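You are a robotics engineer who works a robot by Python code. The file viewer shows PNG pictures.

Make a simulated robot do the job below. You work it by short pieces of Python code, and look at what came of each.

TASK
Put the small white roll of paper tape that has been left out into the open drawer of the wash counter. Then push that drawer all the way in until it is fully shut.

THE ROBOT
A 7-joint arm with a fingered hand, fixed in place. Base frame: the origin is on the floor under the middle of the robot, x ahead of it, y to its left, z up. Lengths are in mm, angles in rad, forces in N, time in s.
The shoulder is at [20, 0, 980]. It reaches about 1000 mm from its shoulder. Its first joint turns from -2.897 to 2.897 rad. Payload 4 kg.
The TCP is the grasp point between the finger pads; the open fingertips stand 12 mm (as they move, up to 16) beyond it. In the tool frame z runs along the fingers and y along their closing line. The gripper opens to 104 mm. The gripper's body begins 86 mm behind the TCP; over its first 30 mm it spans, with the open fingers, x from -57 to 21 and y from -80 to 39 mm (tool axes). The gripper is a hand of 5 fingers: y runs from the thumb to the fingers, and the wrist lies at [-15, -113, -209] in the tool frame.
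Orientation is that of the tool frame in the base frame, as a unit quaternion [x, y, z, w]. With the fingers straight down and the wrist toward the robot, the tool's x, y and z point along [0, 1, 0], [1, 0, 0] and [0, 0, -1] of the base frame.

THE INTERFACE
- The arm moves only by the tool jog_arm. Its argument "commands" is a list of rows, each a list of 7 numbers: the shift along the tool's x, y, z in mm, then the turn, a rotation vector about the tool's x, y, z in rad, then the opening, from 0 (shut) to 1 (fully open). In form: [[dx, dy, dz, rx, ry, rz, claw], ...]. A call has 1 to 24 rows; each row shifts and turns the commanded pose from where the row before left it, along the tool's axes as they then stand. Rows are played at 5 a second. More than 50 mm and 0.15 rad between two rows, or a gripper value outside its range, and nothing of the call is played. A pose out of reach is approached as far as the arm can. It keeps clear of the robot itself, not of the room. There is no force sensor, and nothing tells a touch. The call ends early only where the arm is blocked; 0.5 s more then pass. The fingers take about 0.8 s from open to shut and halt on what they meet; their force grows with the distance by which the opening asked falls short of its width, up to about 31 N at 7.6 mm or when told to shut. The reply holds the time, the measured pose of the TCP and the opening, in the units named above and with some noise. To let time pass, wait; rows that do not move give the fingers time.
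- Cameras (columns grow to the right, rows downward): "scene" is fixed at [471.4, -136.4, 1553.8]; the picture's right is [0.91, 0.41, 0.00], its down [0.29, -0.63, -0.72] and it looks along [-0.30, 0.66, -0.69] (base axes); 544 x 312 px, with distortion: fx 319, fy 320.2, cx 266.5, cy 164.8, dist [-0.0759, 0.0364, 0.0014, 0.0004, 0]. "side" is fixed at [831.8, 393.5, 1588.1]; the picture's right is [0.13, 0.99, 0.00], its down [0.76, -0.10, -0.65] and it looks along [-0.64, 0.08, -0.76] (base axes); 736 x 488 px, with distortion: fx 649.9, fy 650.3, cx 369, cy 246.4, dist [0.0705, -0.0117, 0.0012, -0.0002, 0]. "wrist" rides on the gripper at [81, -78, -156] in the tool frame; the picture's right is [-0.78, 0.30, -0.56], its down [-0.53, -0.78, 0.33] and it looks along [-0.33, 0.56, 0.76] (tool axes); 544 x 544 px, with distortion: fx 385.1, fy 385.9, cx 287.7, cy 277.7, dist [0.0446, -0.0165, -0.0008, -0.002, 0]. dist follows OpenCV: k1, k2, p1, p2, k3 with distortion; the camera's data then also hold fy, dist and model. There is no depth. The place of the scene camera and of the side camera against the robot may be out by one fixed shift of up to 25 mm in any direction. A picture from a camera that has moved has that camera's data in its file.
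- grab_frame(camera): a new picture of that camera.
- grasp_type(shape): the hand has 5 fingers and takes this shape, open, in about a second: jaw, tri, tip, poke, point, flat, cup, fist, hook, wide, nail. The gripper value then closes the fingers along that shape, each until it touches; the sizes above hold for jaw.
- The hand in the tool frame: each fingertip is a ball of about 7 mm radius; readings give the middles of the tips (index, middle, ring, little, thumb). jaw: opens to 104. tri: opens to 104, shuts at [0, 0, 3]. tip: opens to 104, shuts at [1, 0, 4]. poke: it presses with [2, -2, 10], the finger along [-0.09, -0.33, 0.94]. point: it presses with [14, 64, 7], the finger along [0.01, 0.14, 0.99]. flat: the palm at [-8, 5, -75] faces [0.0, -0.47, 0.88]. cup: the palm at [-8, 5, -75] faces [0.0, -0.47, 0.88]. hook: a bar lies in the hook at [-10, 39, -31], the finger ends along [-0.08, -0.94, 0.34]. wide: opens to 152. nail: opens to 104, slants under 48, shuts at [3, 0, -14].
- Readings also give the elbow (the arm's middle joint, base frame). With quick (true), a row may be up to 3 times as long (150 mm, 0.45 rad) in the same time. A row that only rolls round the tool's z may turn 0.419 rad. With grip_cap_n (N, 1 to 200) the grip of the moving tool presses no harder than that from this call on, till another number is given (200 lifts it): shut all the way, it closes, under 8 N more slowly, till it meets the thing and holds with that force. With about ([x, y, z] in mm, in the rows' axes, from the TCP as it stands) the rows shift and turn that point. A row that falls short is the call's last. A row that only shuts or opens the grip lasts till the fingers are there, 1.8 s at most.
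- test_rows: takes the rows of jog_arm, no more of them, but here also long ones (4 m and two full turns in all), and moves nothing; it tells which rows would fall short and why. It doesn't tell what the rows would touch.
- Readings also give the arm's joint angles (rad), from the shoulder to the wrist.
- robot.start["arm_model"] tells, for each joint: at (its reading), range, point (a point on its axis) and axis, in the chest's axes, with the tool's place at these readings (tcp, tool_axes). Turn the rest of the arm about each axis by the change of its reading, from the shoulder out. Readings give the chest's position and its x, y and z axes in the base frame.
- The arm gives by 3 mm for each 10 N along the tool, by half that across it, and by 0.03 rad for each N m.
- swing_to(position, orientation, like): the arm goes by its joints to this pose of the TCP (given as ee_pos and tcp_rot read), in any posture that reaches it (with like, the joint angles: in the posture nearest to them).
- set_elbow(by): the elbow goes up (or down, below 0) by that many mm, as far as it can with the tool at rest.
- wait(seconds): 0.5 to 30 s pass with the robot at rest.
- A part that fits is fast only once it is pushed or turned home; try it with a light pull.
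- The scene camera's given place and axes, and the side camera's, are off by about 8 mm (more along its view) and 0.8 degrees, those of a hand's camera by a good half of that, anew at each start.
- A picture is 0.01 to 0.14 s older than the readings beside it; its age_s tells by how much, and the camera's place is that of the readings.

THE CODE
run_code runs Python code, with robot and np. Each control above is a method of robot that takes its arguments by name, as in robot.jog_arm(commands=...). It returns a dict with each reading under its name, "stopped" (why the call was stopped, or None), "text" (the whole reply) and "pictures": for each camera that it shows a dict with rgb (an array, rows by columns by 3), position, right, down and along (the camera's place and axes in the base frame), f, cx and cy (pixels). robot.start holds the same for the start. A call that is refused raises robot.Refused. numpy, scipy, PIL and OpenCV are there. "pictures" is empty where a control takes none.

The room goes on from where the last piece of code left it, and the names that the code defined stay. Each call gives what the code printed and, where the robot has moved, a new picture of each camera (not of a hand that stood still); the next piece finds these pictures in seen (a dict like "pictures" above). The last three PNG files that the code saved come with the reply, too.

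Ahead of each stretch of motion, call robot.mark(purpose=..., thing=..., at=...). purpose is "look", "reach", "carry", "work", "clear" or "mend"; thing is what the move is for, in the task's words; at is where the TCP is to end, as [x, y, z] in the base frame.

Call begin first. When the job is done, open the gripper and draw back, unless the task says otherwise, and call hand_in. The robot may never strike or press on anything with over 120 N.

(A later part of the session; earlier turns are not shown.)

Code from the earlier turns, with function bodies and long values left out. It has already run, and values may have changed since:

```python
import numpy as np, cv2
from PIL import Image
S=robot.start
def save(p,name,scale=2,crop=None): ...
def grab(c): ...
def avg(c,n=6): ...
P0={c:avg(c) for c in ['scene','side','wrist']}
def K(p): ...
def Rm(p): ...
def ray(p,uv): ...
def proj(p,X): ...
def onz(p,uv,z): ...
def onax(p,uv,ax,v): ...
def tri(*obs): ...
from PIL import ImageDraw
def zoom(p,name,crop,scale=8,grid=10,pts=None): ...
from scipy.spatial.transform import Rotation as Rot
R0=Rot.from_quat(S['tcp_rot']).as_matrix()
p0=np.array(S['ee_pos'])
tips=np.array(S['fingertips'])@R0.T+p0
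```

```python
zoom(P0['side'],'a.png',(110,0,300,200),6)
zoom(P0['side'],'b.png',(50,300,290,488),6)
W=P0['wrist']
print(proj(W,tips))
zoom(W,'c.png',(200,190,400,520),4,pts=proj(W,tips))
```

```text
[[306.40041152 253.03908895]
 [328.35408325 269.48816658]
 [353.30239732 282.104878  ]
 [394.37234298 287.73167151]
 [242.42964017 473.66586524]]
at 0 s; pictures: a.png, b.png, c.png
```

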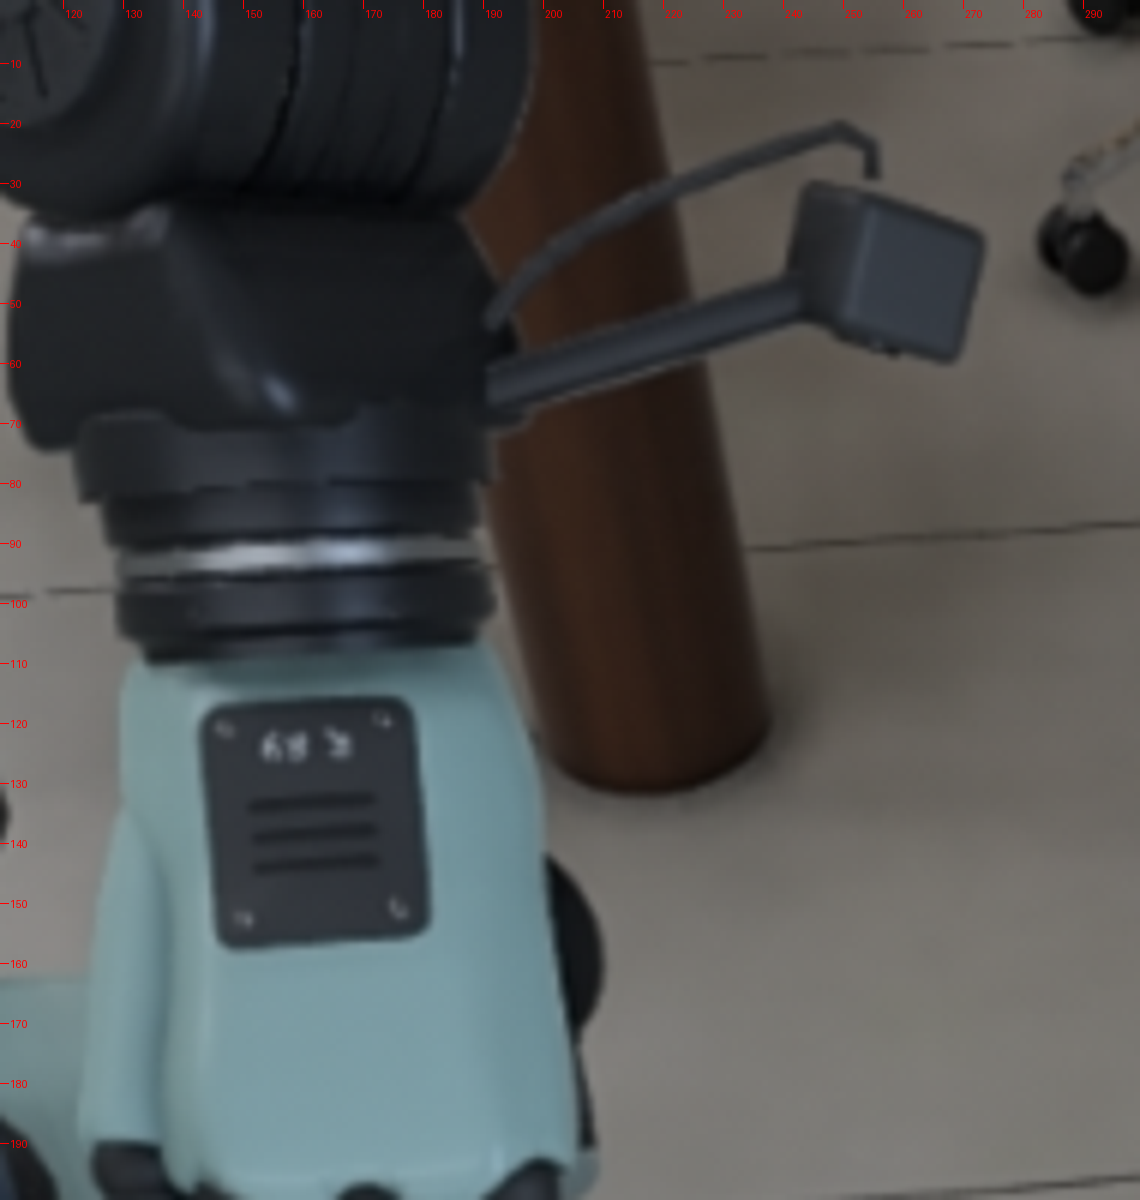

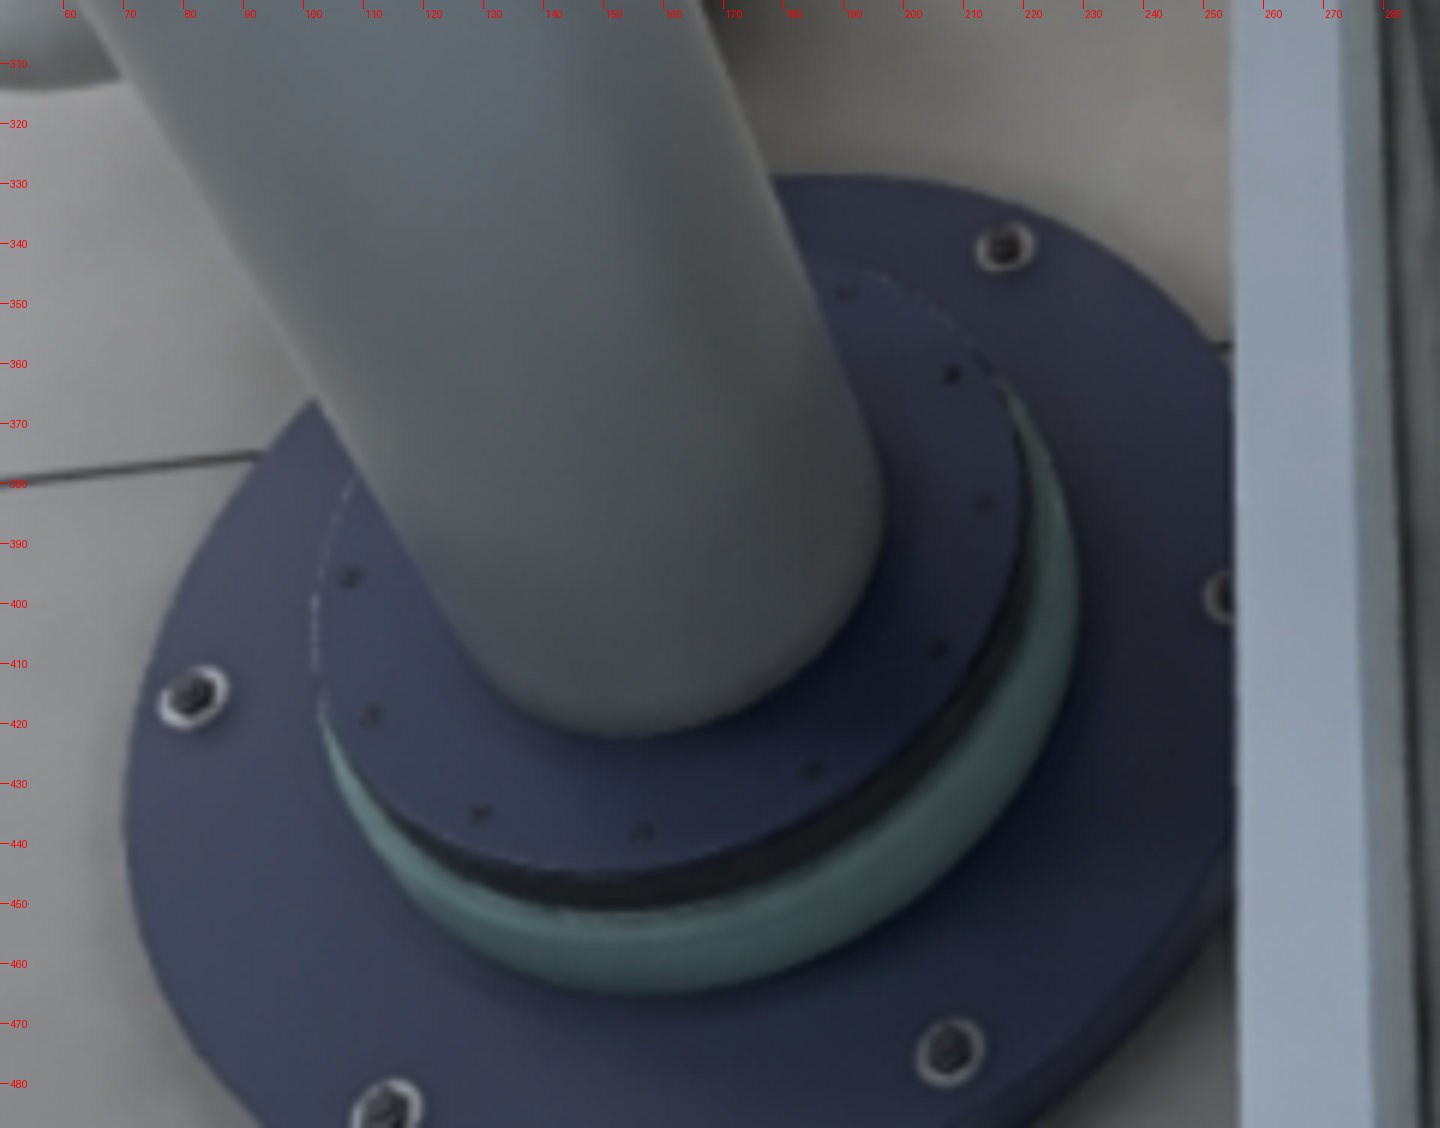

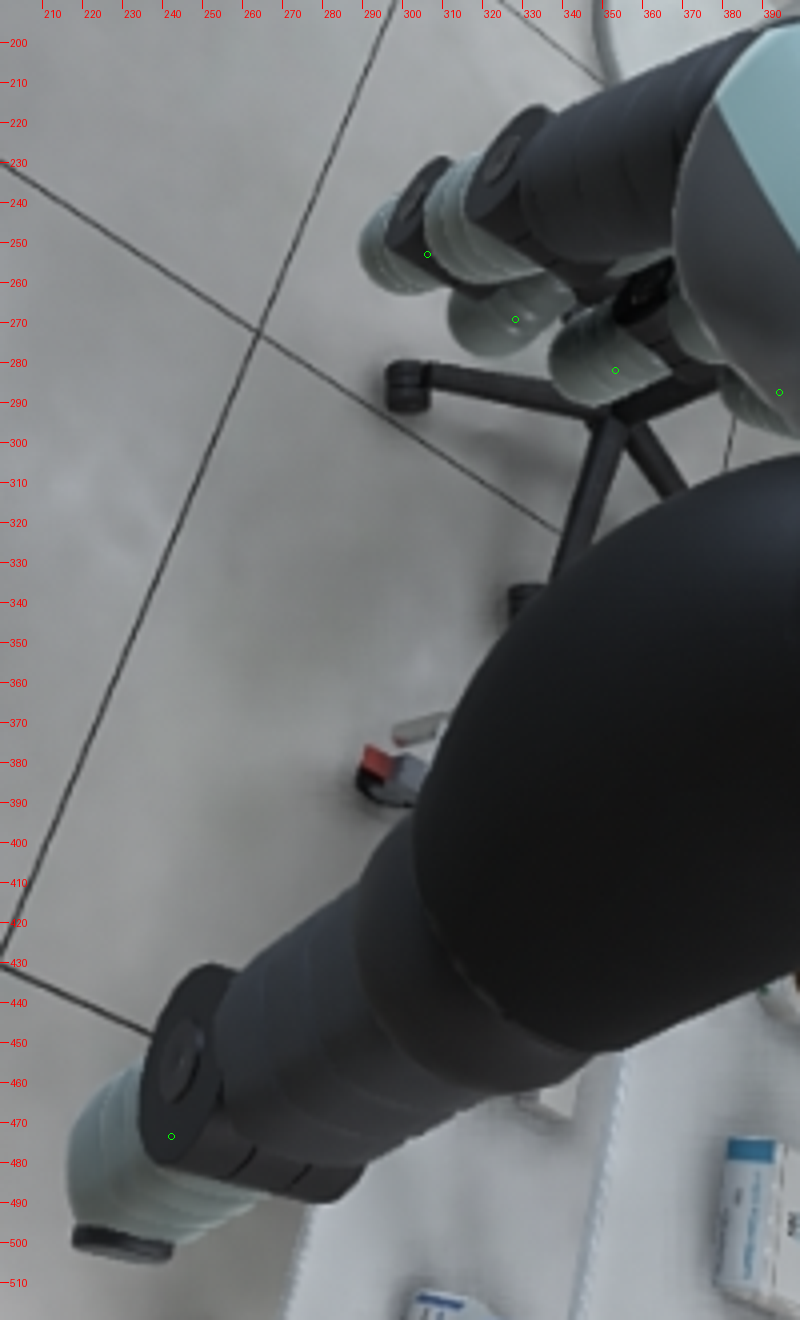

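```python
from scipy.optimize import least_squares
def adj(p,dp,dr,local=False):
    q=dict(p)
    Rc=Rm(p).T
    # re-orthonormalize
    u,s,vt=np.linalg.svd(Rc);Rc=u@vt
    if local:
        q['position']=np.array(p['position'])+Rc@dp; Rn=Rc@Rot.from_rotvec(dr).as_matrix()
    else:
        q['position']=np.array(p['position'])+dp; Rn=Rot.from_rotvec(dr).as_matrix()@Rc
    q['right'],q['down'],q['along']=Rn.T
    return q
pts={
 'dLB':{'scene':(199.5,225.6),'side':(270.5,236.9)},
 'dLF':{'scene':(194.8,231.6),'side':(254.1,237.7)},
 'dRB':{'scene':(350.9,285.9),'wrist':(161.3,258.8)},
 'dRF':{'scene':(348.2,295.9),'wrist':(179.8,270.0)},
 'jar1':{'scene':(303.4,254.2),'side':(371.1,435.5)},
 'jar2':{'scene':(311.1,233.6),'side':(425.7,428.5)},
 'h1':{'scene':(268.2,229.2),'side':(400.9,359.5)},
 'h2':{'scene':(266.4,232.5),'side':(392.9,360.3)},
 'h3':{'scene':(290.8,234.8),'side':(414.3,401.7)},
 'h4':{'scene':(288.8,239.9),'side':(401.5,403.7)},
 'sBL':{'scene':(193.1,65.3),'side':(566,8.5)},
 'sBR':{'scene':(289.5,86.7),'side':(657.3,159.5)},
 'o1':{'scene':(288.7,59.1),'side':(699.8,98.3)},
 'o2':{'scene':(277.5,56.9),'side':(686.3,80.3)},
 'roll':{'scene':(332.4,125.4),'side':(577.5,275.4)},
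 'sc1':{'scene':(287,149.1),'side':(175.9,150.9)},
 'sc2':{'scene':(281.8,157.6),'side':(150.0,152.5)},
}
names=list(pts)
X0=np.array([tri(*[(P0[c],uv) for c,uv in pts[n].items()])[0] for n in names])
bolts=[(216.8,340.7),(254.7,398.5),(207.8,474.8),(114,485.3),(81.6,415.6)]
for b in bolts: print(onz(P0['side'],b,30))
print(onz(W,(89.3,521.8),30))
known=[('side',tips[0],(203.5,273),1.5),('side',tips[3],(149,263),1.5),('side',tips[1],(186.5,275.5),1.5),('side',tips[2],(169.5,275),1.5),('side',tips[4],(202,192.5),2.5),
 ('wrist',tips[0],(300.5,252),1.5),('wrist',tips[1],(323.5,266.5),1.5),('wrist',tips[2],(348.5,279),1.5),('wrist',tips[4],(234.5,481),4),
 ('scene',tips[4],(258.5,184),2.5),('scene',tips[2],(307,211.5),2)]
am=S['arm_model']; j6=np.array(am['point'][5])+[0,0,980]; a6=np.array(am['axis'][5])
def cams(x):
    return {'scene':adj(P0['scene'],x[0:3]+x[3:6],x[6:9]),'side':adj(P0['side'],x[0:3]+x[9:12],x[12:15]),'wrist':adj(P0['wrist'],x[15:18],x[18:21],True)}
def res(x):
    C=cams(x); r=[x[0:3]/12,x[3:6]/6,x[6:9]/0.009,x[9:12]/6,x[12:15]/0.009,x[15:18]/3,x[18:21]/0.005]
    rb,hb,ph,t6,bx=x[21:26]; X=x[26:].reshape(-1,3); D=dict(zip(names,X))
    for n in names:
        for c,uv in pts[n].items(): r.append((proj(C[c],D[n])-uv)/0.6)
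    for c,Xk,uv,s in known: r.append((proj(C[c],Xk)-uv)/s)
    for k,b in enumerate(bolts):
        a=ph-k*np.pi/3; r.append((proj(C['side'],[bx+rb*np.cos(a),rb*np.sin(a),hb])-b)/0.6)
    a=ph-2*np.pi/3; r.append((proj(C['wrist'],[bx+rb*np.cos(a),rb*np.sin(a),hb])-(89.3,521.8))/1.0)
    r.append([(hb-30)/15,bx/20])
    r.append((proj(C['scene'],j6+t6*a6)-(228.3,92.8))/1.0); r.append([(abs(t6)-50)/15])
    r.append([(D['dLB'][2]-D['dLF'][2]),(D['dRB'][2]-D['dRF'][2]),(D['dLB'][2]-D['dRB'][2]),D['sBL'][2]-D['sBR'][2],(D['jar1'][2]-D['jar2'][2]),
       (D['dLB'][1]-D['dRB'][1]-(D['dLF'][1]-D['dRF'][1]))])
    return np.concatenate([np.ravel(a) for a in r])
x0=np.r_[np.zeros(21),240,30,np.radians(150),-50,0,X0.ravel()]
sol=least_squares(res,x0,x_scale='jac')
x=sol.x; np.set_printoptions(precision=3,suppress=True,linewidth=150)
print(sol.cost,x[:26]); 
for n,X in zip(names,x[26:].reshape(-1,3)): print(n,X.round(1))
print(res(x).round(1))
C0=cams(x)
```

```text
[-190.15030904   96.07829017   30.        ]
[7.05283530e-03 1.98603442e+02 3.00000000e+01]
[184.66082744  86.18082154  30.        ]
[ 178.78987431 -130.44435173   30.        ]
[ -12.28102051 -234.44950382   30.        ]
[185.65289766  97.89100729  30.        ]
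8.455083491881505 [  1.341   8.016  -2.081   2.46    2.332  -5.248  -0.006  -0.005  -0.002  -2.124  -0.327   4.728   0.005   0.      0.002   3.315   0.694   3.391
  -0.001  -0.      0.006 214.803  42.396   2.594 -48.403   0.434]
dLB [ 40.3 325.  702.8]
dLF [ 39.4 296.  703.1]
dRB [529.5 324.8 702.6]
dRF [529.8 295.4 702.4]
jar1 [354.1 470.3 518.8]
jar2 [352.5 566.1 518.7]
h1 [180.  552.3 461.8]
h2 [178.9 536.4 459.9]
h3 [273.8 562.9 464.8]
h4 [274.8 538.3 464.2]
sBL [-389.5  976.2  858. ]
sBR [ 84.5 977.4 858. ]
o1 [  60.1 1018.7  957.9]
o2 [  10.6 1020.   956.2]
roll [326.3 752.9 890.3]
sc1 [ 334.4  278.2 1169. ]
sc2 [ 334.1  254.1 1169. ]
[ 0.1  0.7 -0.2  0.4  0.4 -0.9 -0.6 -0.5 -0.2 -0.4 -0.1  0.8  0.6  0.   0.2  1.1  0.2  1.1 -0.2 -0.1  1.2  0.2 -0.7 -0.   0.1 -0.8  0.7  0.2  0.3
  0.   0.   0.2  0.2  0.3 -0.6  0.   0.  -0.4  0.1  0.1  0.1  0.3 -0.2 -0.1 -0.1  0.   0.   0.  -0.  -0.1 -0.1 -0.   0.1  0.1  0.2  0.  -0.1  0.
  0.1  0.  -0.   0.3 -0.1 -0.1 -0.1 -0.2  0.3  0.1  0.  -0.  -0.1 -0.   0.   0.1  0.2  0.  -0.1  0.1  0.2  0.  -0.1  0.1  0.2  0.  -0.1 -0.  -0.
 -0.   0.   0.  -0.4  0.4 -0.1 -0.2  0.2 -0.4 -0.2 -0.1  0.6  0.2 -0.7 -0.1  0.7  0.2  0.8 -0.  -1.2 -0.1 -0.2  0.1 -0.2 -0.2  0.1  0.3  0.2 -0.2
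 -0.1 -0.2 -0.2  0.1  0.  -0.6 -0.4  0.8  0.   0.   0.3 -0.1 -0.4  0.2  0.2 -0.1  0.1 -0.3]
at 0 s; pictures: none, as the robot has not moved
```

```python
sc,sd,wr=C0['scene'],C0['side'],C0['wrist']
print('sink front corners',onz(sd,(411.8,19.8),859),onz(sd,(459.8,177.3),859))
print('counter edge side',[onz(sd,uv,859).round(0) for uv in [(372.5,20),(425,258),(473.5,460)]])
print('counter edge scene',[onz(sc,uv,859).round(0) for uv in [(311,167),(379,187),(232,143.5),(543,238)]])
# apron bottom
for uv in [(413,278),(422.5,322),(457,486)]: print('apron bottom side',[onax(sd,uv,1,y).round(0) for y in (560,570,580)])
for uv in [(320,199),(376,218),(236,172)]: print('apron bottom scene',[onax(sc,uv,1,y).round(0) for y in (560,570,580)])
print('neighbour handle', tri((sc,(231,179.5)),(sd,(389.8,225))), tri((sc,(120.5,141)),(sd,(358.3,60.7))))
print('neigh handle z703',onz(sd,(389.8,225),703),onz(sd,(358.3,60.7),703),onz(sc,(120.5,140.5),703))
for z in (430,440,450):
    print(z,'floor LF',onz(sd,(290.5,334),z).round(0),'floor L',onz(sd,(421,321),z).round(0),'scene LB',onz(sc,(265.5,190.5),z).round(0),onz(sc,(237,239),z).round(0),'RB',onz(sc,(353.5,220.5),z).round(0),'wrist RF',onz(wr,(101.3,324.8),z).round(0),onz(wr,(0,273.5),z).round(0))
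for z in (530,545,560,575):
    print(z,'top LF',onz(sd,(279,291.5),z).round(0),onz(sd,(412,278),z).round(0),'scene L',onz(sc,(222.5,234),z).round(0),onz(sc,(254,185),z).round(0),'R',onz(sc,(339,279),z).round(0),onz(sc,(357.5,213),z).round(0),'wrist RF',onz(wr,(127,301.5),z).round(0),onz(wr,(0,233),z).round(0))
print('jar bottoms',[onz(sd,(371,473),z).round(0) for z in (430,440,450)])
# roll
for z in (884,887,890):
    print(z,[onz(sd,uv,z).round(1) for uv in [(577.5,275.4),(597.3,279),(558,272),(572,260.6),(582,290.6)]], onz(sc,(332.4,125.4),z).round(1))
print('roll bottom',[onz(sd,(579,301.7),z).round(1) for z in (856,859,862,865)])
```

```text
sink front corners [-386.182  646.555  859.   ] [ 87.046 646.37  859.   ]
counter edge side [array([-395.,  565.,  859.]), array([247., 560., 859.]), array([548., 561., 859.])]
counter edge scene [array([316., 564., 859.]), array([523., 568., 859.]), array([ 42., 562., 859.]), array([949., 566., 859.])]
apron bottom side [array([186., 560., 733.]), array([146., 570., 679.]), array([105., 580., 625.])]
apron bottom side [array([275., 560., 734.]), array([240., 570., 680.]), array([205., 580., 626.])]
apron bottom side [array([530., 560., 730.]), array([511., 570., 676.]), array([492., 580., 622.])]
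apron bottom scene [array([362., 560., 734.]), array([360., 570., 722.]), array([358., 580., 710.])]
apron bottom scene [array([547., 560., 732.]), array([548., 570., 720.]), array([549., 580., 708.])]
apron bottom scene [array([ 48., 560., 729.]), array([ 42., 570., 717.]), array([ 36., 580., 705.])]
neighbour handle (array([ 33.83 , 544.226, 698.766]), [0.26349074922357346, 0.26349074922367327]) (array([-496.567,  546.24 ,  696.732]), [0.42452182830343044, 0.4245218283032991])
neigh handle z703 [ 37.29  543.676 703.   ] [-486.535  545.051  703.   ] [-492.32   544.166  703.   ]
430 floor LF [ 73. 336. 430.] floor L [ 74. 614. 430.] scene LB [ 73. 761. 430.] [ 75. 477. 430.] RB [487. 761. 430.] wrist RF [492. 336. 430.] [492. 515. 430.]
440 floor LF [ 80. 337. 440.] floor L [ 81. 612. 440.] scene LB [ 77. 753. 440.] [ 79. 471. 440.] RB [487. 754. 440.] wrist RF [489. 336. 440.] [489. 513. 440.]
450 floor LF [ 86. 337. 450.] floor L [ 87. 610. 450.] scene LB [ 81. 745. 450.] [ 82. 466. 450.] RB [487. 746. 450.] wrist RF [486. 336. 450.] [486. 511. 450.]
530 top LF [ 35. 323. 530.] [ 33. 596. 530.] scene L [ 51. 419. 530.] [ 52. 690. 530.] R [498. 425. 530.] [492. 724. 530.] wrist RF [517. 325. 530.] [516. 531. 530.]
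545 top LF [ 46. 324. 545.] [ 45. 593. 545.] scene L [ 57. 411. 545.] [ 58. 678. 545.] R [497. 417. 545.] [492. 712. 545.] wrist RF [511. 325. 545.] [511. 527. 545.]
560 top LF [ 58. 326. 560.] [ 56. 590. 560.] scene L [ 64. 403. 560.] [ 64. 666. 560.] R [497. 408. 560.] [491. 699. 560.] wrist RF [506. 326. 560.] [505. 524. 560.]
575 top LF [ 69. 327. 575.] [ 67. 587. 575.] scene L [ 70. 395. 575.] [ 70. 654. 575.] R [497. 400. 575.] [491. 687. 575.] wrist RF [500. 327. 575.] [499. 520. 575.]
jar bottoms [array([384., 467., 430.]), array([388., 466., 440.]), array([391., 466., 450.])]
884 [array([321.8, 756. , 884. ]), array([330.9, 780.4, 884. ]), array([313. , 731.6, 884. ]), array([295.7, 757.1, 884. ]), array([347.4, 753.4, 884. ])] [324.5 761.8 884. ]
887 [array([323.9, 754.5, 887. ]), array([333. , 778.8, 887. ]), array([315.2, 730.2, 887. ]), array([298. , 755.6, 887. ]), array([349.4, 751.9, 887. ])] [325.2 757.8 887. ]
890 [array([326.1, 753. , 890. ]), array([335.1, 777.2, 890. ]), array([317.4, 728.8, 890. ]), array([300.2, 754.1, 890. ]), array([351.5, 750.4, 890. ])] [325.9 753.8 890. ]
roll bottom [array([346., 757., 856.]), array([348. , 755.5, 859. ]), array([350. , 754.1, 862. ]), array([352. , 752.6, 865. ])]
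at 0 s; pictures: none, as the robot has not moved
```

```python
print('haircap1',[onz(sd,uv,458).round(0) for uv in [(333.8,362),(338.5,416),(373,357.5),(381,411)]])
print('jar1 lid',[onz(sd,uv,512).round(0) for uv in [(351,438),(391,437),(371,417),(371,456)]])
def Rtool(yaw,lean=0,pitch=0):
    # yaw: heading of tool y (deg); lean: wrist toward tool +x; pitch: fingers swing toward tool +y
    Rb=np.array([[0,1,0],[1,0,0],[0,0,-1.]])
    return Rot.from_euler('z',yaw,degrees=True).as_matrix()@Rb@Rot.from_euler('y',-lean,degrees=True).as_matrix()@Rot.from_euler('x',-pitch,degrees=True).as_matrix()
print(Rtool(15,20).round(2), Rtool(15,20)@np.array([-15,-113,-209]),Rtool(90,0,45).round(2))
cmd={'p':np.array(S['ee_pos'],float),'R':Rtool(0),'g':1.0}
def rows_from(poses,start=None):
    st=start or cmd
    p,R=st['p'].copy(),st['R'].copy(); rows=[]
    for q,Q,g in poses:
        d=R.T@(q-p); w=Rot.from_matrix(R.T@Q).as_rotvec()
        rows.append([*map(float,d),*map(float,w),float(g)]); p,R=q,Q
    return rows
from scipy.interpolate import PchipInterpolator
def path(way,n=None,vmax=40,wmax=0.12,start=None,ease=True):
    st=start or cmd
    Ps=[st['p']]+[np.array(w[0],float) for w in way]; Rs=[st['R']]+[w[1] for w in way]; Gs=[st['g']]+[w[2] for w in way]
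    seg=[max(np.linalg.norm(Ps[i+1]-Ps[i])/vmax,Rot.from_matrix(Rs[i].T@Rs[i+1]).magnitude()/wmax,1e-3) for i in range(len(way))]
    t=np.r_[0,np.cumsum(seg)]
    rv=[Rot.from_matrix(r@Rs[0].T).as_rotvec() for r in Rs]
    f=PchipInterpolator(t,np.c_[Ps,rv,Gs])
    n=n or int(np.ceil(t[-1]))+(2 if ease else 0)
    w=np.ones(n)
    if ease and n>=5: w[0]=w[-1]=0.35; w[1]=w[-2]=0.75
    s=np.cumsum(w)/w.sum()*t[-1]
    return [(v[:3],Rot.from_rotvec(v[3:6]).as_matrix()@Rs[0],float(np.clip(v[6],0,1))) for v in f(s)]
def show(r):
    print({k:r.get(k) for k in ['stopped','time','ee_pos','tcp_rot','width','fingertips','joint angles','elbow']})
def run(poses,**kw):
    rows=rows_from(poses)
    assert max(np.linalg.norm(r[:3]) for r in rows)<=50 and max(np.linalg.norm(r[3:6]) for r in rows)<=0.15
    for i in range(0,len(rows),24):
        r=robot.jog_arm(commands=rows[i:i+24],**kw)
        q=poses[min(i+24,len(rows))-1]
        cmd.update(p=q[0].copy(),R=q[1].copy(),g=q[2])
        if r['stopped']: print('STOPPED',r['text']); break
    show(r); 
    print('err',(np.array(r['ee_pos'])-cmd['p']).round(1),Rot.from_matrix(Rot.from_quat(r['tcp_rot']).as_matrix()@cmd['R'].T).as_rotvec().round(3))
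    return r
Rg=Rtool(65,20); Rp=Rtool(15,20)
way=[((326,753,950),Rg,0.8),((326,753,882),Rg,0.8),((326,753,950),Rg,0.8),((240,395,930),Rp,0.8),((240,390,457),Rp,0.8)]
for k in range(1,len(way)+1):
    print(robot.test_rows(commands=rows_from([(np.array(w[0],float),w[1],w[2]) for w in way[:k]]))['text'])
```

```text
haircap1 [array([167., 420., 458.]), array([282., 419., 458.]), array([167., 498., 458.]), array([282., 499., 458.])]
jar1 lid [array([351., 436., 512.]), array([358., 505., 512.]), array([317., 475., 512.]), array([387., 466., 512.])]
[[-0.24  0.97  0.09]
 [ 0.91  0.26 -0.33]
 [-0.34  0.   -0.94]] [-124.002   26.185  201.526] [[-1.    0.    0.  ]
 [ 0.    0.71  0.71]
 [ 0.    0.71 -0.71]]
every row is in reach
fingertips at the last pose, as now bent (base frame): [[345.0, 808.0, 945.0], [360.0, 802.0, 950.0], [373.0, 796.0, 959.0], [379.0, 791.0, 982.0], [300.0, 700.0, 948.0]]
every row is in reach
fingertips at the last pose, as now bent (base frame): [[344.0, 808.0, 877.0], [360.0, 802.0, 882.0], [373.0, 796.0, 891.0], [379.0, 791.0, 914.0], [300.0, 700.0, 880.0]]
every row is in reach
fingertips at the last pose, as now bent (base frame): [[345.0, 808.0, 945.0], [360.0, 802.0, 950.0], [373.0, 796.0, 959.0], [379.0, 791.0, 982.0], [300.0, 700.0, 948.0]]
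every row is in reach
fingertips at the last pose, as now bent (base frame): [[293.0, 415.0, 925.0], [298.0, 399.0, 930.0], [302.0, 385.0, 939.0], [302.0, 377.0, 962.0], [181.0, 379.0, 928.0]]
every row is in reach
fingertips at the last pose, as now bent (base frame): [[293.0, 410.0, 452.0], [298.0, 394.0, 457.0], [302.0, 380.0, 466.0], [302.0, 372.0, 489.0], [181.0, 374.0, 455.0]]
at 0 s; pictures: scene, wrist, side
```

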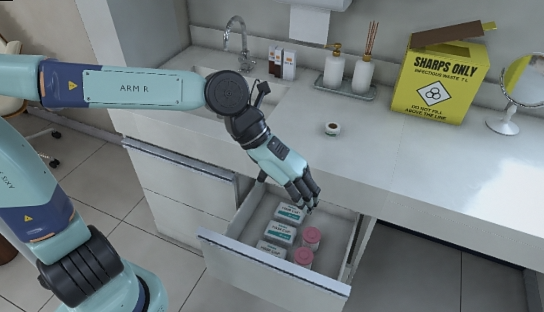

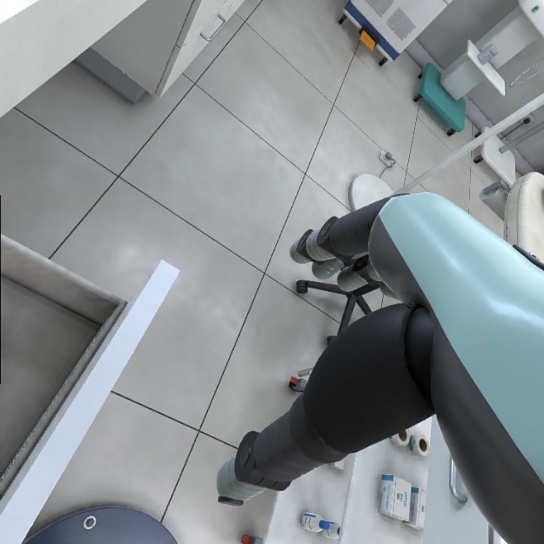

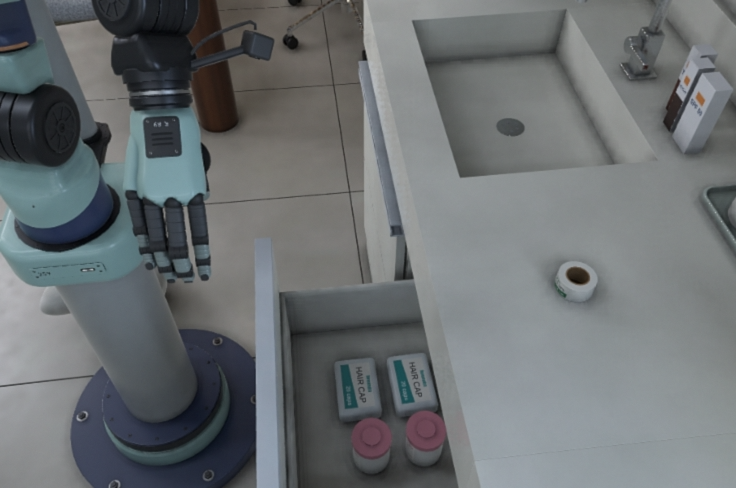

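```python
def handmodel(h=42,rl=58):
    sp=[]
    def cap(a,b,r1,r2=None,n=4):
        r2=r2 or r1
        for t in np.linspace(0,1,n): sp.append([*(np.array(a)*(1-t)+np.array(b)*t),r1*(1-t)+r2*t])
    d=(59-h)*0.5; d2=(59-rl)*0.5
    for tip,pip,mcp in [((6,h,7),(11,55-d,-32),(13,28,-75)),((-11,h,8),(-9,64-d,-30),(-9,30,-75)),((-28,rl,2),(-28,61-d2,-32),(-28,28,-77)),((-43,rl-2,-19),(-46,50-d2,-45),(-47,22,-80))]:
        cap(tip,pip,7.5,10);cap(pip,mcp,10,11)
    cap((-40,10,-85),(-35,-50,-130),18);cap((5,12,-85),(3,-50,-130),18)
    cap((0,-h,6),(0,-58+d,-25),8,11);cap((0,-58+d,-25),(0,-53,-60),11,15);cap((0,-53,-60),(3,-45,-95),15,20)
    cap((-15,-71,-153),(-15,-113,-209),35,55)
    sp.append([85,-85,-166,22]);sp.append([85,-100,-190,8])
    return np.array(sp)
boxes={'front':((40,296,675),(530,326,704)),'panel':((40,305,420),(530,326,704)),'inwall':((68,326,420),(497,337,577)),
 'L':((66,326,420),(77,765,577)),'R':((488,326,420),(499,765,577)),'counter':((-600,560,730),(1200,1150,863)),
 'cap1':((167,419,430),(285,499,464)),'cap2':((165,515,430),(290,600,464)),'neigh':((-500,544,100),(38,1100,704))}
def dbox(P,b):
    lo,hi=map(np.array,b); d=np.maximum(lo-P,P-hi)
    return np.linalg.norm(np.maximum(d,0),axis=1)+np.minimum(d.max(1),0)
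def dcyl(P,c,r,z1):
    d=np.c_[np.linalg.norm(P[:,:2]-c,axis=1)-r,P[:,2]-z1]
    return np.linalg.norm(np.maximum(d,0),axis=1)+np.minimum(d.max(1),0)
def clear(p,R,H,roll=True):
    P=H[:,:3]@R.T+p; r=H[:,3]
    if roll: P=np.r_[P,[p+[0,0,-7]]]; r=np.r_[r,26]
    out={k:(dbox(P,b)-r).min() for k,b in boxes.items()}
    out['jar1']=(dcyl(P,(354,470),35,519)-r).min(); out['jar2']=(dcyl(P,(352.5,566),35,519)-r).min()
    return out
H=handmodel()
for lean in (0,10,15,20):
    best=[]
    for yaw in range(-30,61,10):
        R=Rtool(yaw,lean)
        for X in range(140,450,10):
            for Y in range(375,440,5):
                c=clear(np.array([X,Y,457.]),R,H); m=min(c.values())
                if m>5:
                    m2=min(min(clear(np.array([X,Y,z]),R,H).values()) for z in range(487,900,40))
                    best.append((round(min(m,m2),1),round(m,1),yaw,X,Y))
    best.sort(reverse=True); print(lean,best[:6])
```

```text
0 [(np.float64(9.4), np.float64(9.4), 0, 400, 410), (np.float64(9.0), np.float64(9.0), 0, 400, 405), (np.float64(9.0), np.float64(9.0), 0, 390, 410), (np.float64(9.0), np.float64(9.0), 0, 390, 405), (np.float64(9.0), np.float64(9.0), 0, 380, 405), (np.float64(7.5), np.float64(7.5), 0, 410, 410)]
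10 [(np.float64(16.4), np.float64(16.4), 10, 390, 400), (np.float64(15.6), np.float64(15.6), 10, 390, 395), (np.float64(15.6), np.float64(15.6), 10, 380, 395), (np.float64(14.6), np.float64(14.6), 10, 400, 400), (np.float64(14.6), np.float64(14.6), 10, 400, 395), (np.float64(13.7), np.float64(13.7), 10, 380, 400)]
15 [(np.float64(18.2), np.float64(18.2), 10, 390, 390), (np.float64(15.2), np.float64(15.2), 10, 400, 390), (np.float64(14.7), np.float64(14.7), 20, 400, 400), (np.float64(14.3), np.float64(14.3), 10, 380, 390), (np.float64(14.2), np.float64(14.2), 10, 400, 385), (np.float64(14.2), np.float64(14.2), 10, 390, 385)]
20 [(np.float64(15.9), np.float64(15.9), 20, 400, 385), (np.float64(15.8), np.float64(15.8), 10, 390, 385), (np.float64(14.8), np.float64(14.8), 20, 400, 390), (np.float64(14.3), np.float64(14.3), 20, 400, 380), (np.float64(14.3), np.float64(14.3), 20, 390, 380), (np.float64(14.3), np.float64(14.3), 10, 400, 385)]
at 0 s; pictures: none, as the robot has not moved
```

```python
Rg=Rtool(65,15); Rp=Rtool(12,15)
robot.mark(purpose='reach',thing='small white roll of paper tape',at=[325,754,882])
r=robot.grasp_type(shape='tri'); show(r)
ps=path([((329,560,1020),Rtool(42,10),0.88),((325,754,945),Rg,0.78)],vmax=42)
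print(len(ps),[round(np.linalg.norm(q[:3])) for q in rows_from(ps)])
r=run(ps)
```

```text
{'stopped': None, 'time': 0.9, 'ee_pos': [334.1, 278.3, 1054.8], 'tcp_rot': [0.707, 0.707, 0.0, 0.0], 'width': 102.0, 'fingertips': [[8.4, 58.5, 3.1], [-9.5, 58.7, 4.4], [-24.9, -7.4, -49.9], [-37.8, -8.2, -56.8], [-0.2, -58.4, 2.5]], 'joint angles': [0.312, -0.243, 1.065, 1.922, -0.3, 0.888, 0.927], 'elbow': [-66.3, 27.5, 1348.9]}
14 [14, 31, 41, 41, 40, 40, 40, 40, 40, 40, 41, 41, 31, 14]
{'stopped': None, 'time': 4.5, 'ee_pos': [323.7, 755.0, 944.5], 'tcp_rot': [0.217, 0.967, -0.029, 0.127], 'width': 83.6, 'fingertips': [[7.2, 47.0, 3.4], [-9.0, 48.2, 4.4], [-24.4, -7.2, -54.1], [-37.6, -8.1, -60.6], [0.2, -49.1, 2.2]], 'joint angles': [-0.983, 1.161, 1.026, 0.621, -1.379, 1.107, 0.387], 'elbow': [212.5, 289.0, 1130.4]}
err [-1.3  1.  -0.5] [-0.001  0.001 -0.005]
at 4 s; pictures: scene, wrist, side
```

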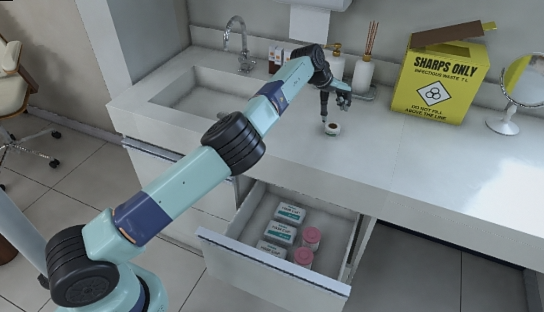

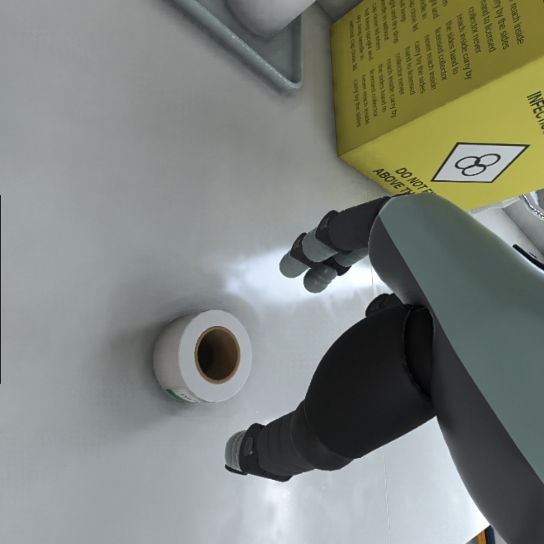

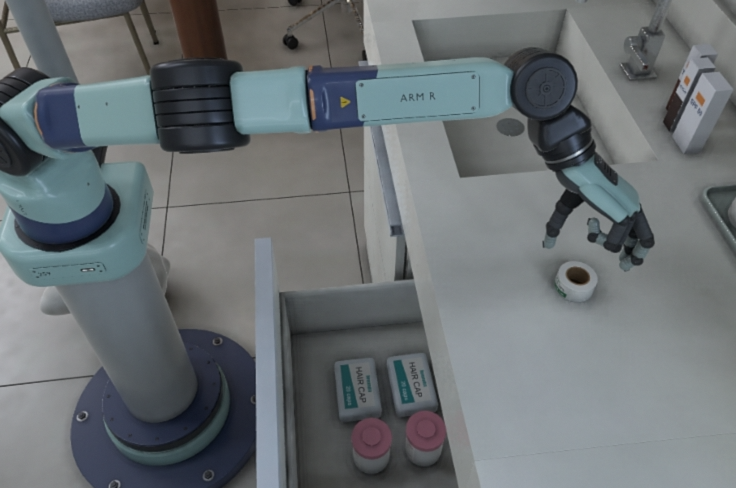

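```python
r1=r
P1={c:avg(c) for c in ['scene','side','wrist']}
def tipsof(r):
    return np.array(r['fingertips'])@Rot.from_quat(r['tcp_rot']).as_matrix().T+np.array(r['ee_pos'])
def cal(c,p,x):
    if c=='scene': return adj(p,x[0:3]+x[3:6],x[6:9])
    if c=='side': return adj(p,x[0:3]+x[9:12],x[12:15])
    return adj(p,x[15:18],x[18:21],True)
C1={c:cal(c,P1[c],x) for c in P1}
t1=tipsof(r1); print(t1)
print(P1['wrist']['position'],seen['wrist']['position'])
th=np.linspace(0,2*np.pi,24,endpoint=False)
def ring(c,r): return np.c_[c[0]+r*np.cos(th),c[1]+r*np.sin(th),np.full(len(th),c[2])]
RP=np.r_[ring((325.5,753.5,889),25.5),ring((325.5,753.5,863),25.5)]
zoom(P1['wrist'],'a.png',(140,230,360,490),5,pts=proj(C1['wrist'],np.r_[t1,RP]))
zoom(P1['side'],'b.png',(520,140,670,310),7,pts=proj(C1['side'],t1))
zoom(P1['scene'],'c.png',(295,40,375,145),10,pts=proj(C1['scene'],t1))
```

```text
[[ 338.292  800.083  939.309]
 [ 353.188  794.372  942.529]
 [ 329.317  744.443 1003.075]
 [ 338.946  738.906 1012.766]
 [ 303.053  710.448  942.371]]
[ 183.9  734.9 1073.4] [ 183.9  734.9 1073.4]
at 4 s; pictures: a.png, b.png, c.png
```

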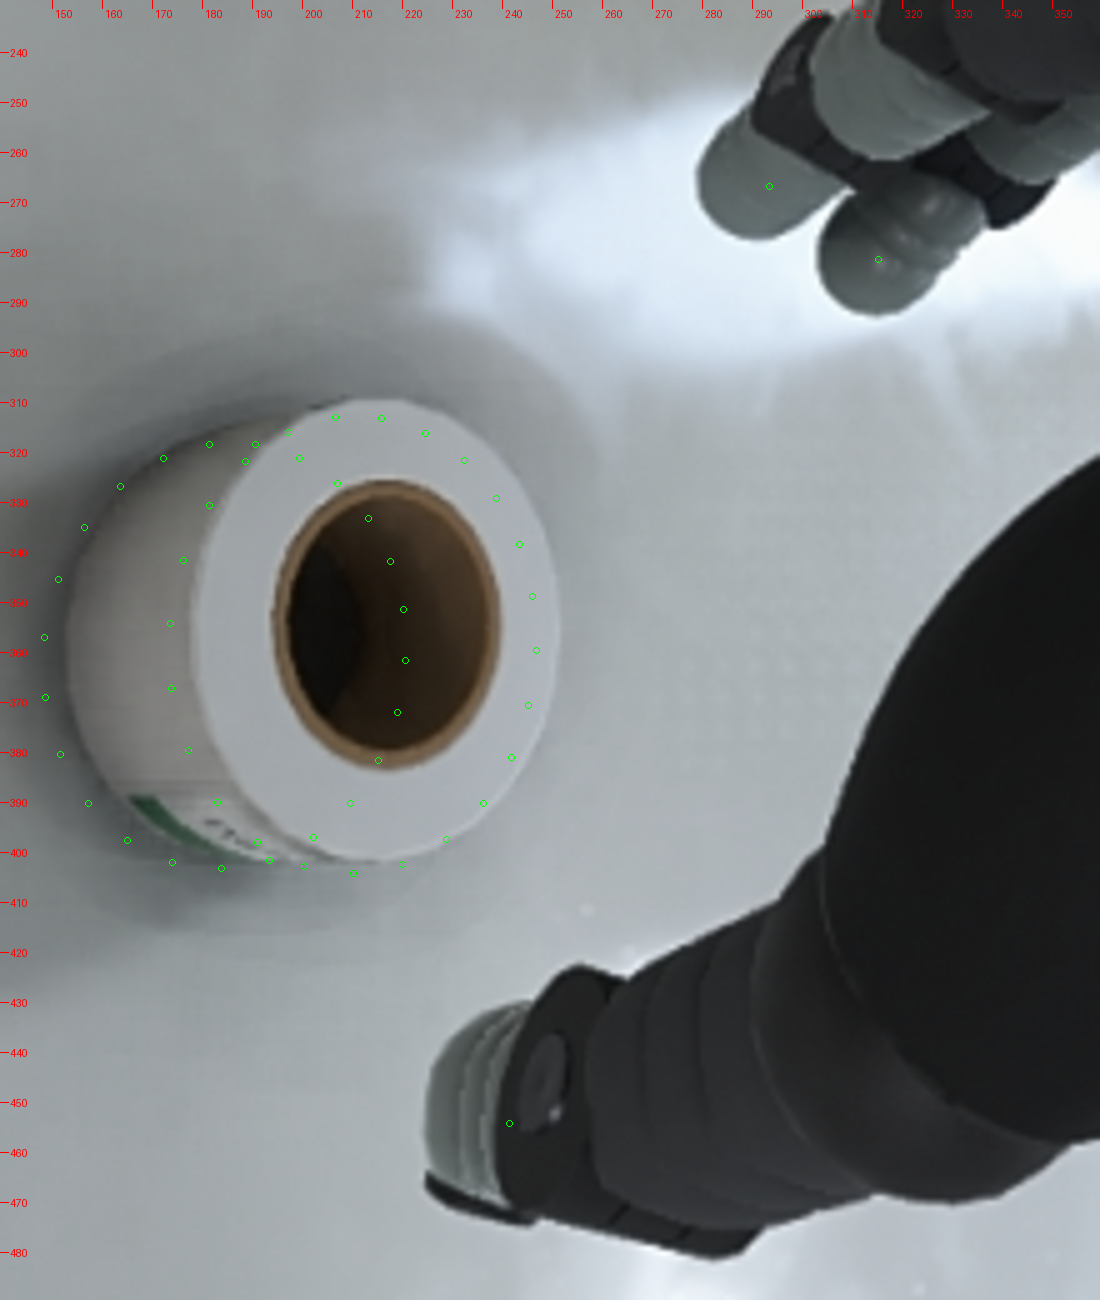

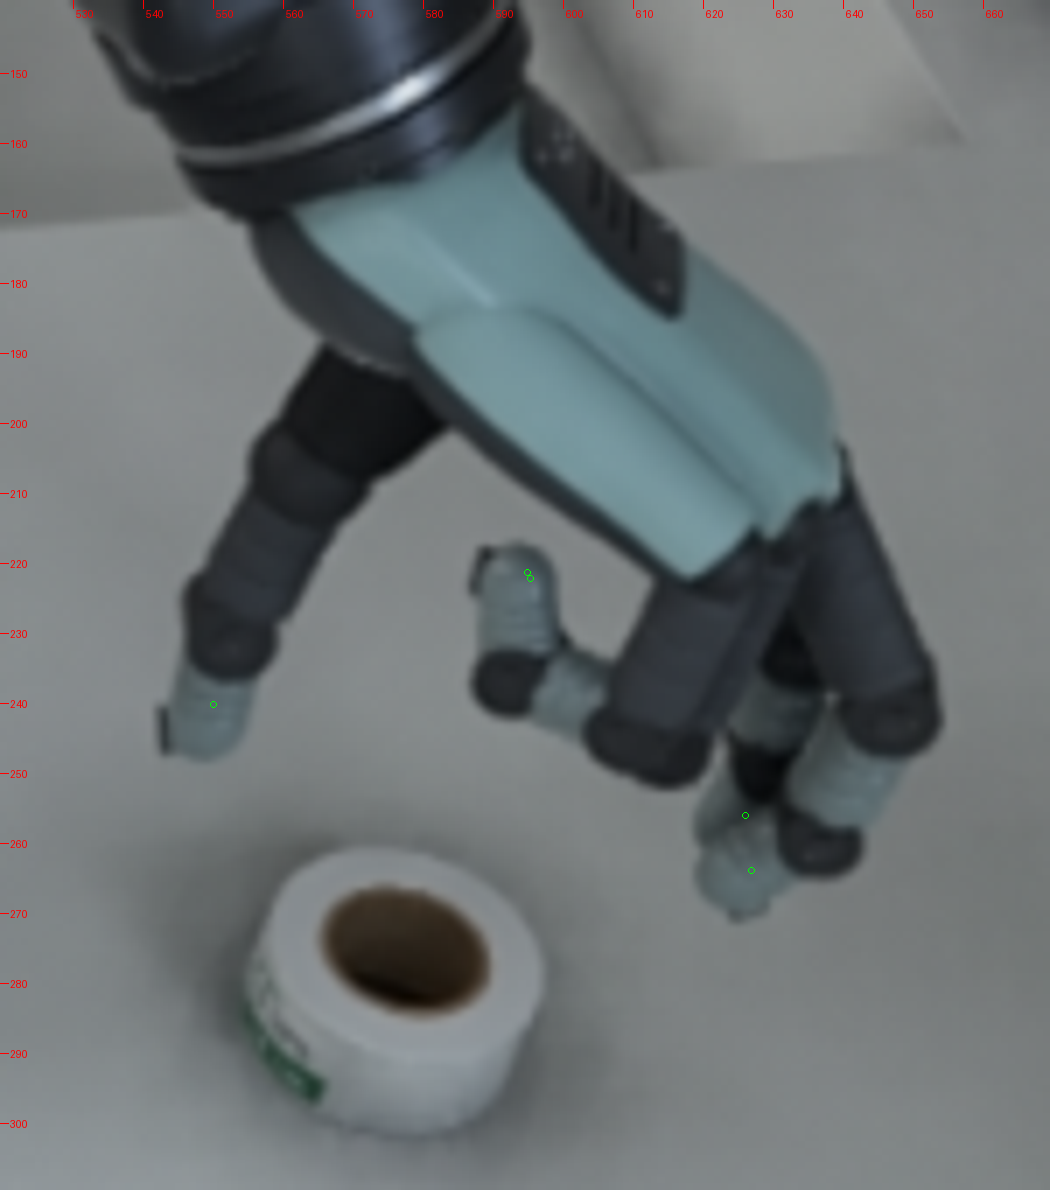

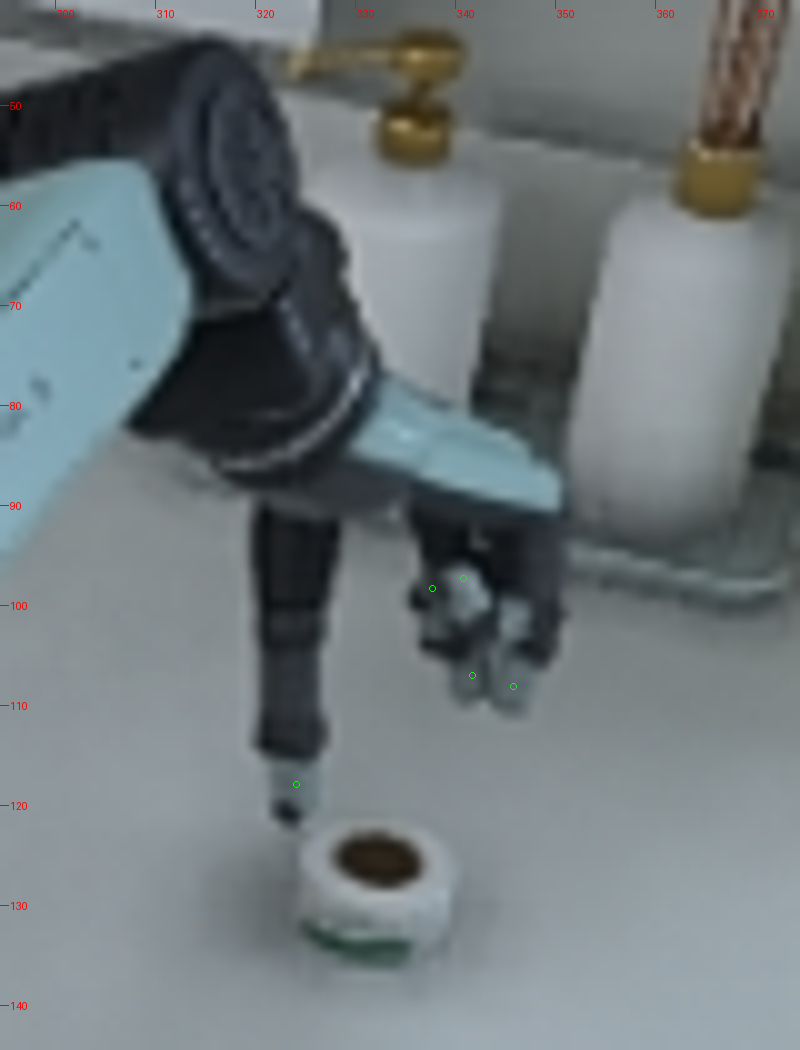

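```python
known1=[('wrist',t1[0],(290.9,265.5),1.5),('wrist',t1[1],(314.7,281.1),1.5),('wrist',t1[4],(241.5,452.5),4),
('side',t1[4],(548.8,242.6),1.2),('side',t1[1],(624.5,264.9),1.2),('side',t1[0],(624.2,257.8),1.5),('side',t1[3],(593.4,222),1.2),
('scene',t1[0],(341.3,107.8),.8),('scene',t1[1],(345.8,109),.8),('scene',t1[4],(323.7,119),.8),('scene',t1[3],(341,98),.8)]
z2p=lambda X,Y,c,s:(c[0]+X/s-.5,c[1]+Y/s-.5)
top=[z2p(X,Y,(140,230),5) for X,Y in [(190,625),(560,635),(378,399),(372,861),(250,455),(505,465),(505,795),(245,790)]]
core=[z2p(X,Y,(140,230),5) for X,Y in [(271,622),(501,625),(385,478),(388,771)]]
bot=[z2p(X,Y,(140,230),5) for X,Y in [(66,655),(95,530),(160,455),(100,765),(180,835)]]
ir=names.index('roll')
def res2(y):
    x=y[:-3]; Ro,Ri,h=y[-3:]; r=[res(x)]
    C={c:cal(c,P1[c],x) for c in P1}; c0=x[26:].reshape(-1,3)[ir]
    for c,Xk,uv,s in known1: r.append((proj(C[c],Xk)-uv)/s)
    for L,rad,z in [(top,Ro,c0[2]),(core,Ri,c0[2]),(bot,Ro,c0[2]-h)]:
        r.append([(np.linalg.norm(onz(C['wrist'],uv,z)[:2]-c0[:2])-rad)/0.6 for uv in L])
    r.append([(np.linalg.norm(onz(C['side'],(579,301.7),c0[2]-h)[:2]-c0[:2])-Ro)/1.0])
    r.append([(np.linalg.norm(onz(C['side'],uv,c0[2])[:2]-c0[:2])-Ro)/1.0 for uv in [(597.3,279),(558,272),(572,260.6),(582,290.6)]])
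    r.append([(c0[2]-h-x[26:].reshape(-1,3)[names.index('sBR')][2])/1.0])
    return np.concatenate([np.ravel(a) for a in r])
sol2=least_squares(res2,np.r_[x,25.5,15,25],x_scale='jac')
x2=sol2.x[:-3]; print(sol2.cost,sol2.x[-3:],x2[:26])
for n,X in zip(names,x2[26:].reshape(-1,3)): print(n,X.round(1))
print(res2(sol2.x)[len(res(x)):].round(1))
```

```text
15.284790798940602 [25.756 16.282 25.317] [  2.935   7.105  -1.25    0.626  -0.289  -6.323  -0.001  -0.003  -0.004   0.108   2.065   6.011   0.007   0.003   0.005   3.68    0.812   2.666
  -0.002  -0.001   0.007 215.465  42.117   2.597 -44.743  -1.073]
dLB [ 39.7 325.5 704.4]
dLF [ 39.  296.4 704.8]
dRB [528.7 324.9 704. ]
dRF [529.  295.5 703.7]
jar1 [353.9 471.9 520.2]
jar2 [352.1 567.9 520.1]
h1 [180.  553.5 465.2]
h2 [178.9 537.7 463.2]
h3 [273.7 564.4 467.4]
h4 [274.6 539.8 466.7]
sBL [-384.8  973.3  866.5]
sBR [ 88.6 974.7 866.7]
o1 [  61.1 1018.7  963.1]
o2 [  11.8 1019.7  961.6]
roll [326.1 754.9 892.4]
sc1 [ 333.9  278.1 1169.4]
sc2 [ 333.6  253.8 1169.3]
[ 1.4  0.7  0.  -0.1 -0.1  0.1 -0.4 -1.   0.3  0.2 -0.1 -0.3 -0.1  1.2  0.1  0.  -0.4 -0.   0.3 -0.3 -0.6  0.1  0.3  0.1 -0.4  0.3  0.7 -0.4  0.6
 -0.2 -0.3 -0.   0.   0.3  0.2  0.1  0.1 -0.4 -1.1  0.  -0.1  0.2  0.2 -0.1  0.4]
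at 4 s; pictures: none, as the robot has not moved
```

```python
robot.mark(purpose='reach',thing='small white roll of paper tape',at=[325.7,755,883])
pg=np.array([325.7,755,883.]); pa=cmd['p'].copy()
ps=[(pa+(pg-pa)*s,Rg,g) for s,g in [(0.25,0.76),(0.6,0.72),(0.88,0.68),(1,0.66)]]+[(pg,Rg,0.66),(pg,Rg,0.0)]
r=run(ps,grip_cap_n=10)
print(tipsof(r).round(1))
```

```text
{'stopped': None, 'time': 7.0, 'ee_pos': [323.8, 754.6, 882.2], 'tcp_rot': [0.217, 0.968, -0.028, 0.126], 'width': 49.4, 'fingertips': [[9.2, 28.1, 3.3], [-9.0, 30.9, 4.1], [-24.4, -7.2, -54.1], [-35.7, -8.4, -62.4], [0.7, -37.6, 2.8]], 'joint angles': [-0.951, 1.213, 1.004, 0.71, -1.433, 1.023, 0.482], 'elbow': [226.2, 288.1, 1114.0]}
err [-1.9 -0.4 -0.8] [ 0.002  0.003 -0.005]
[[328.5 783.4 876.7]
 [345.8 778.4 880.6]
 [329.5 743.9 940.7]
 [337.  739.1 951.7]
 [307.8 720.6 879.3]]
at 7 s; pictures: scene, wrist, side
```

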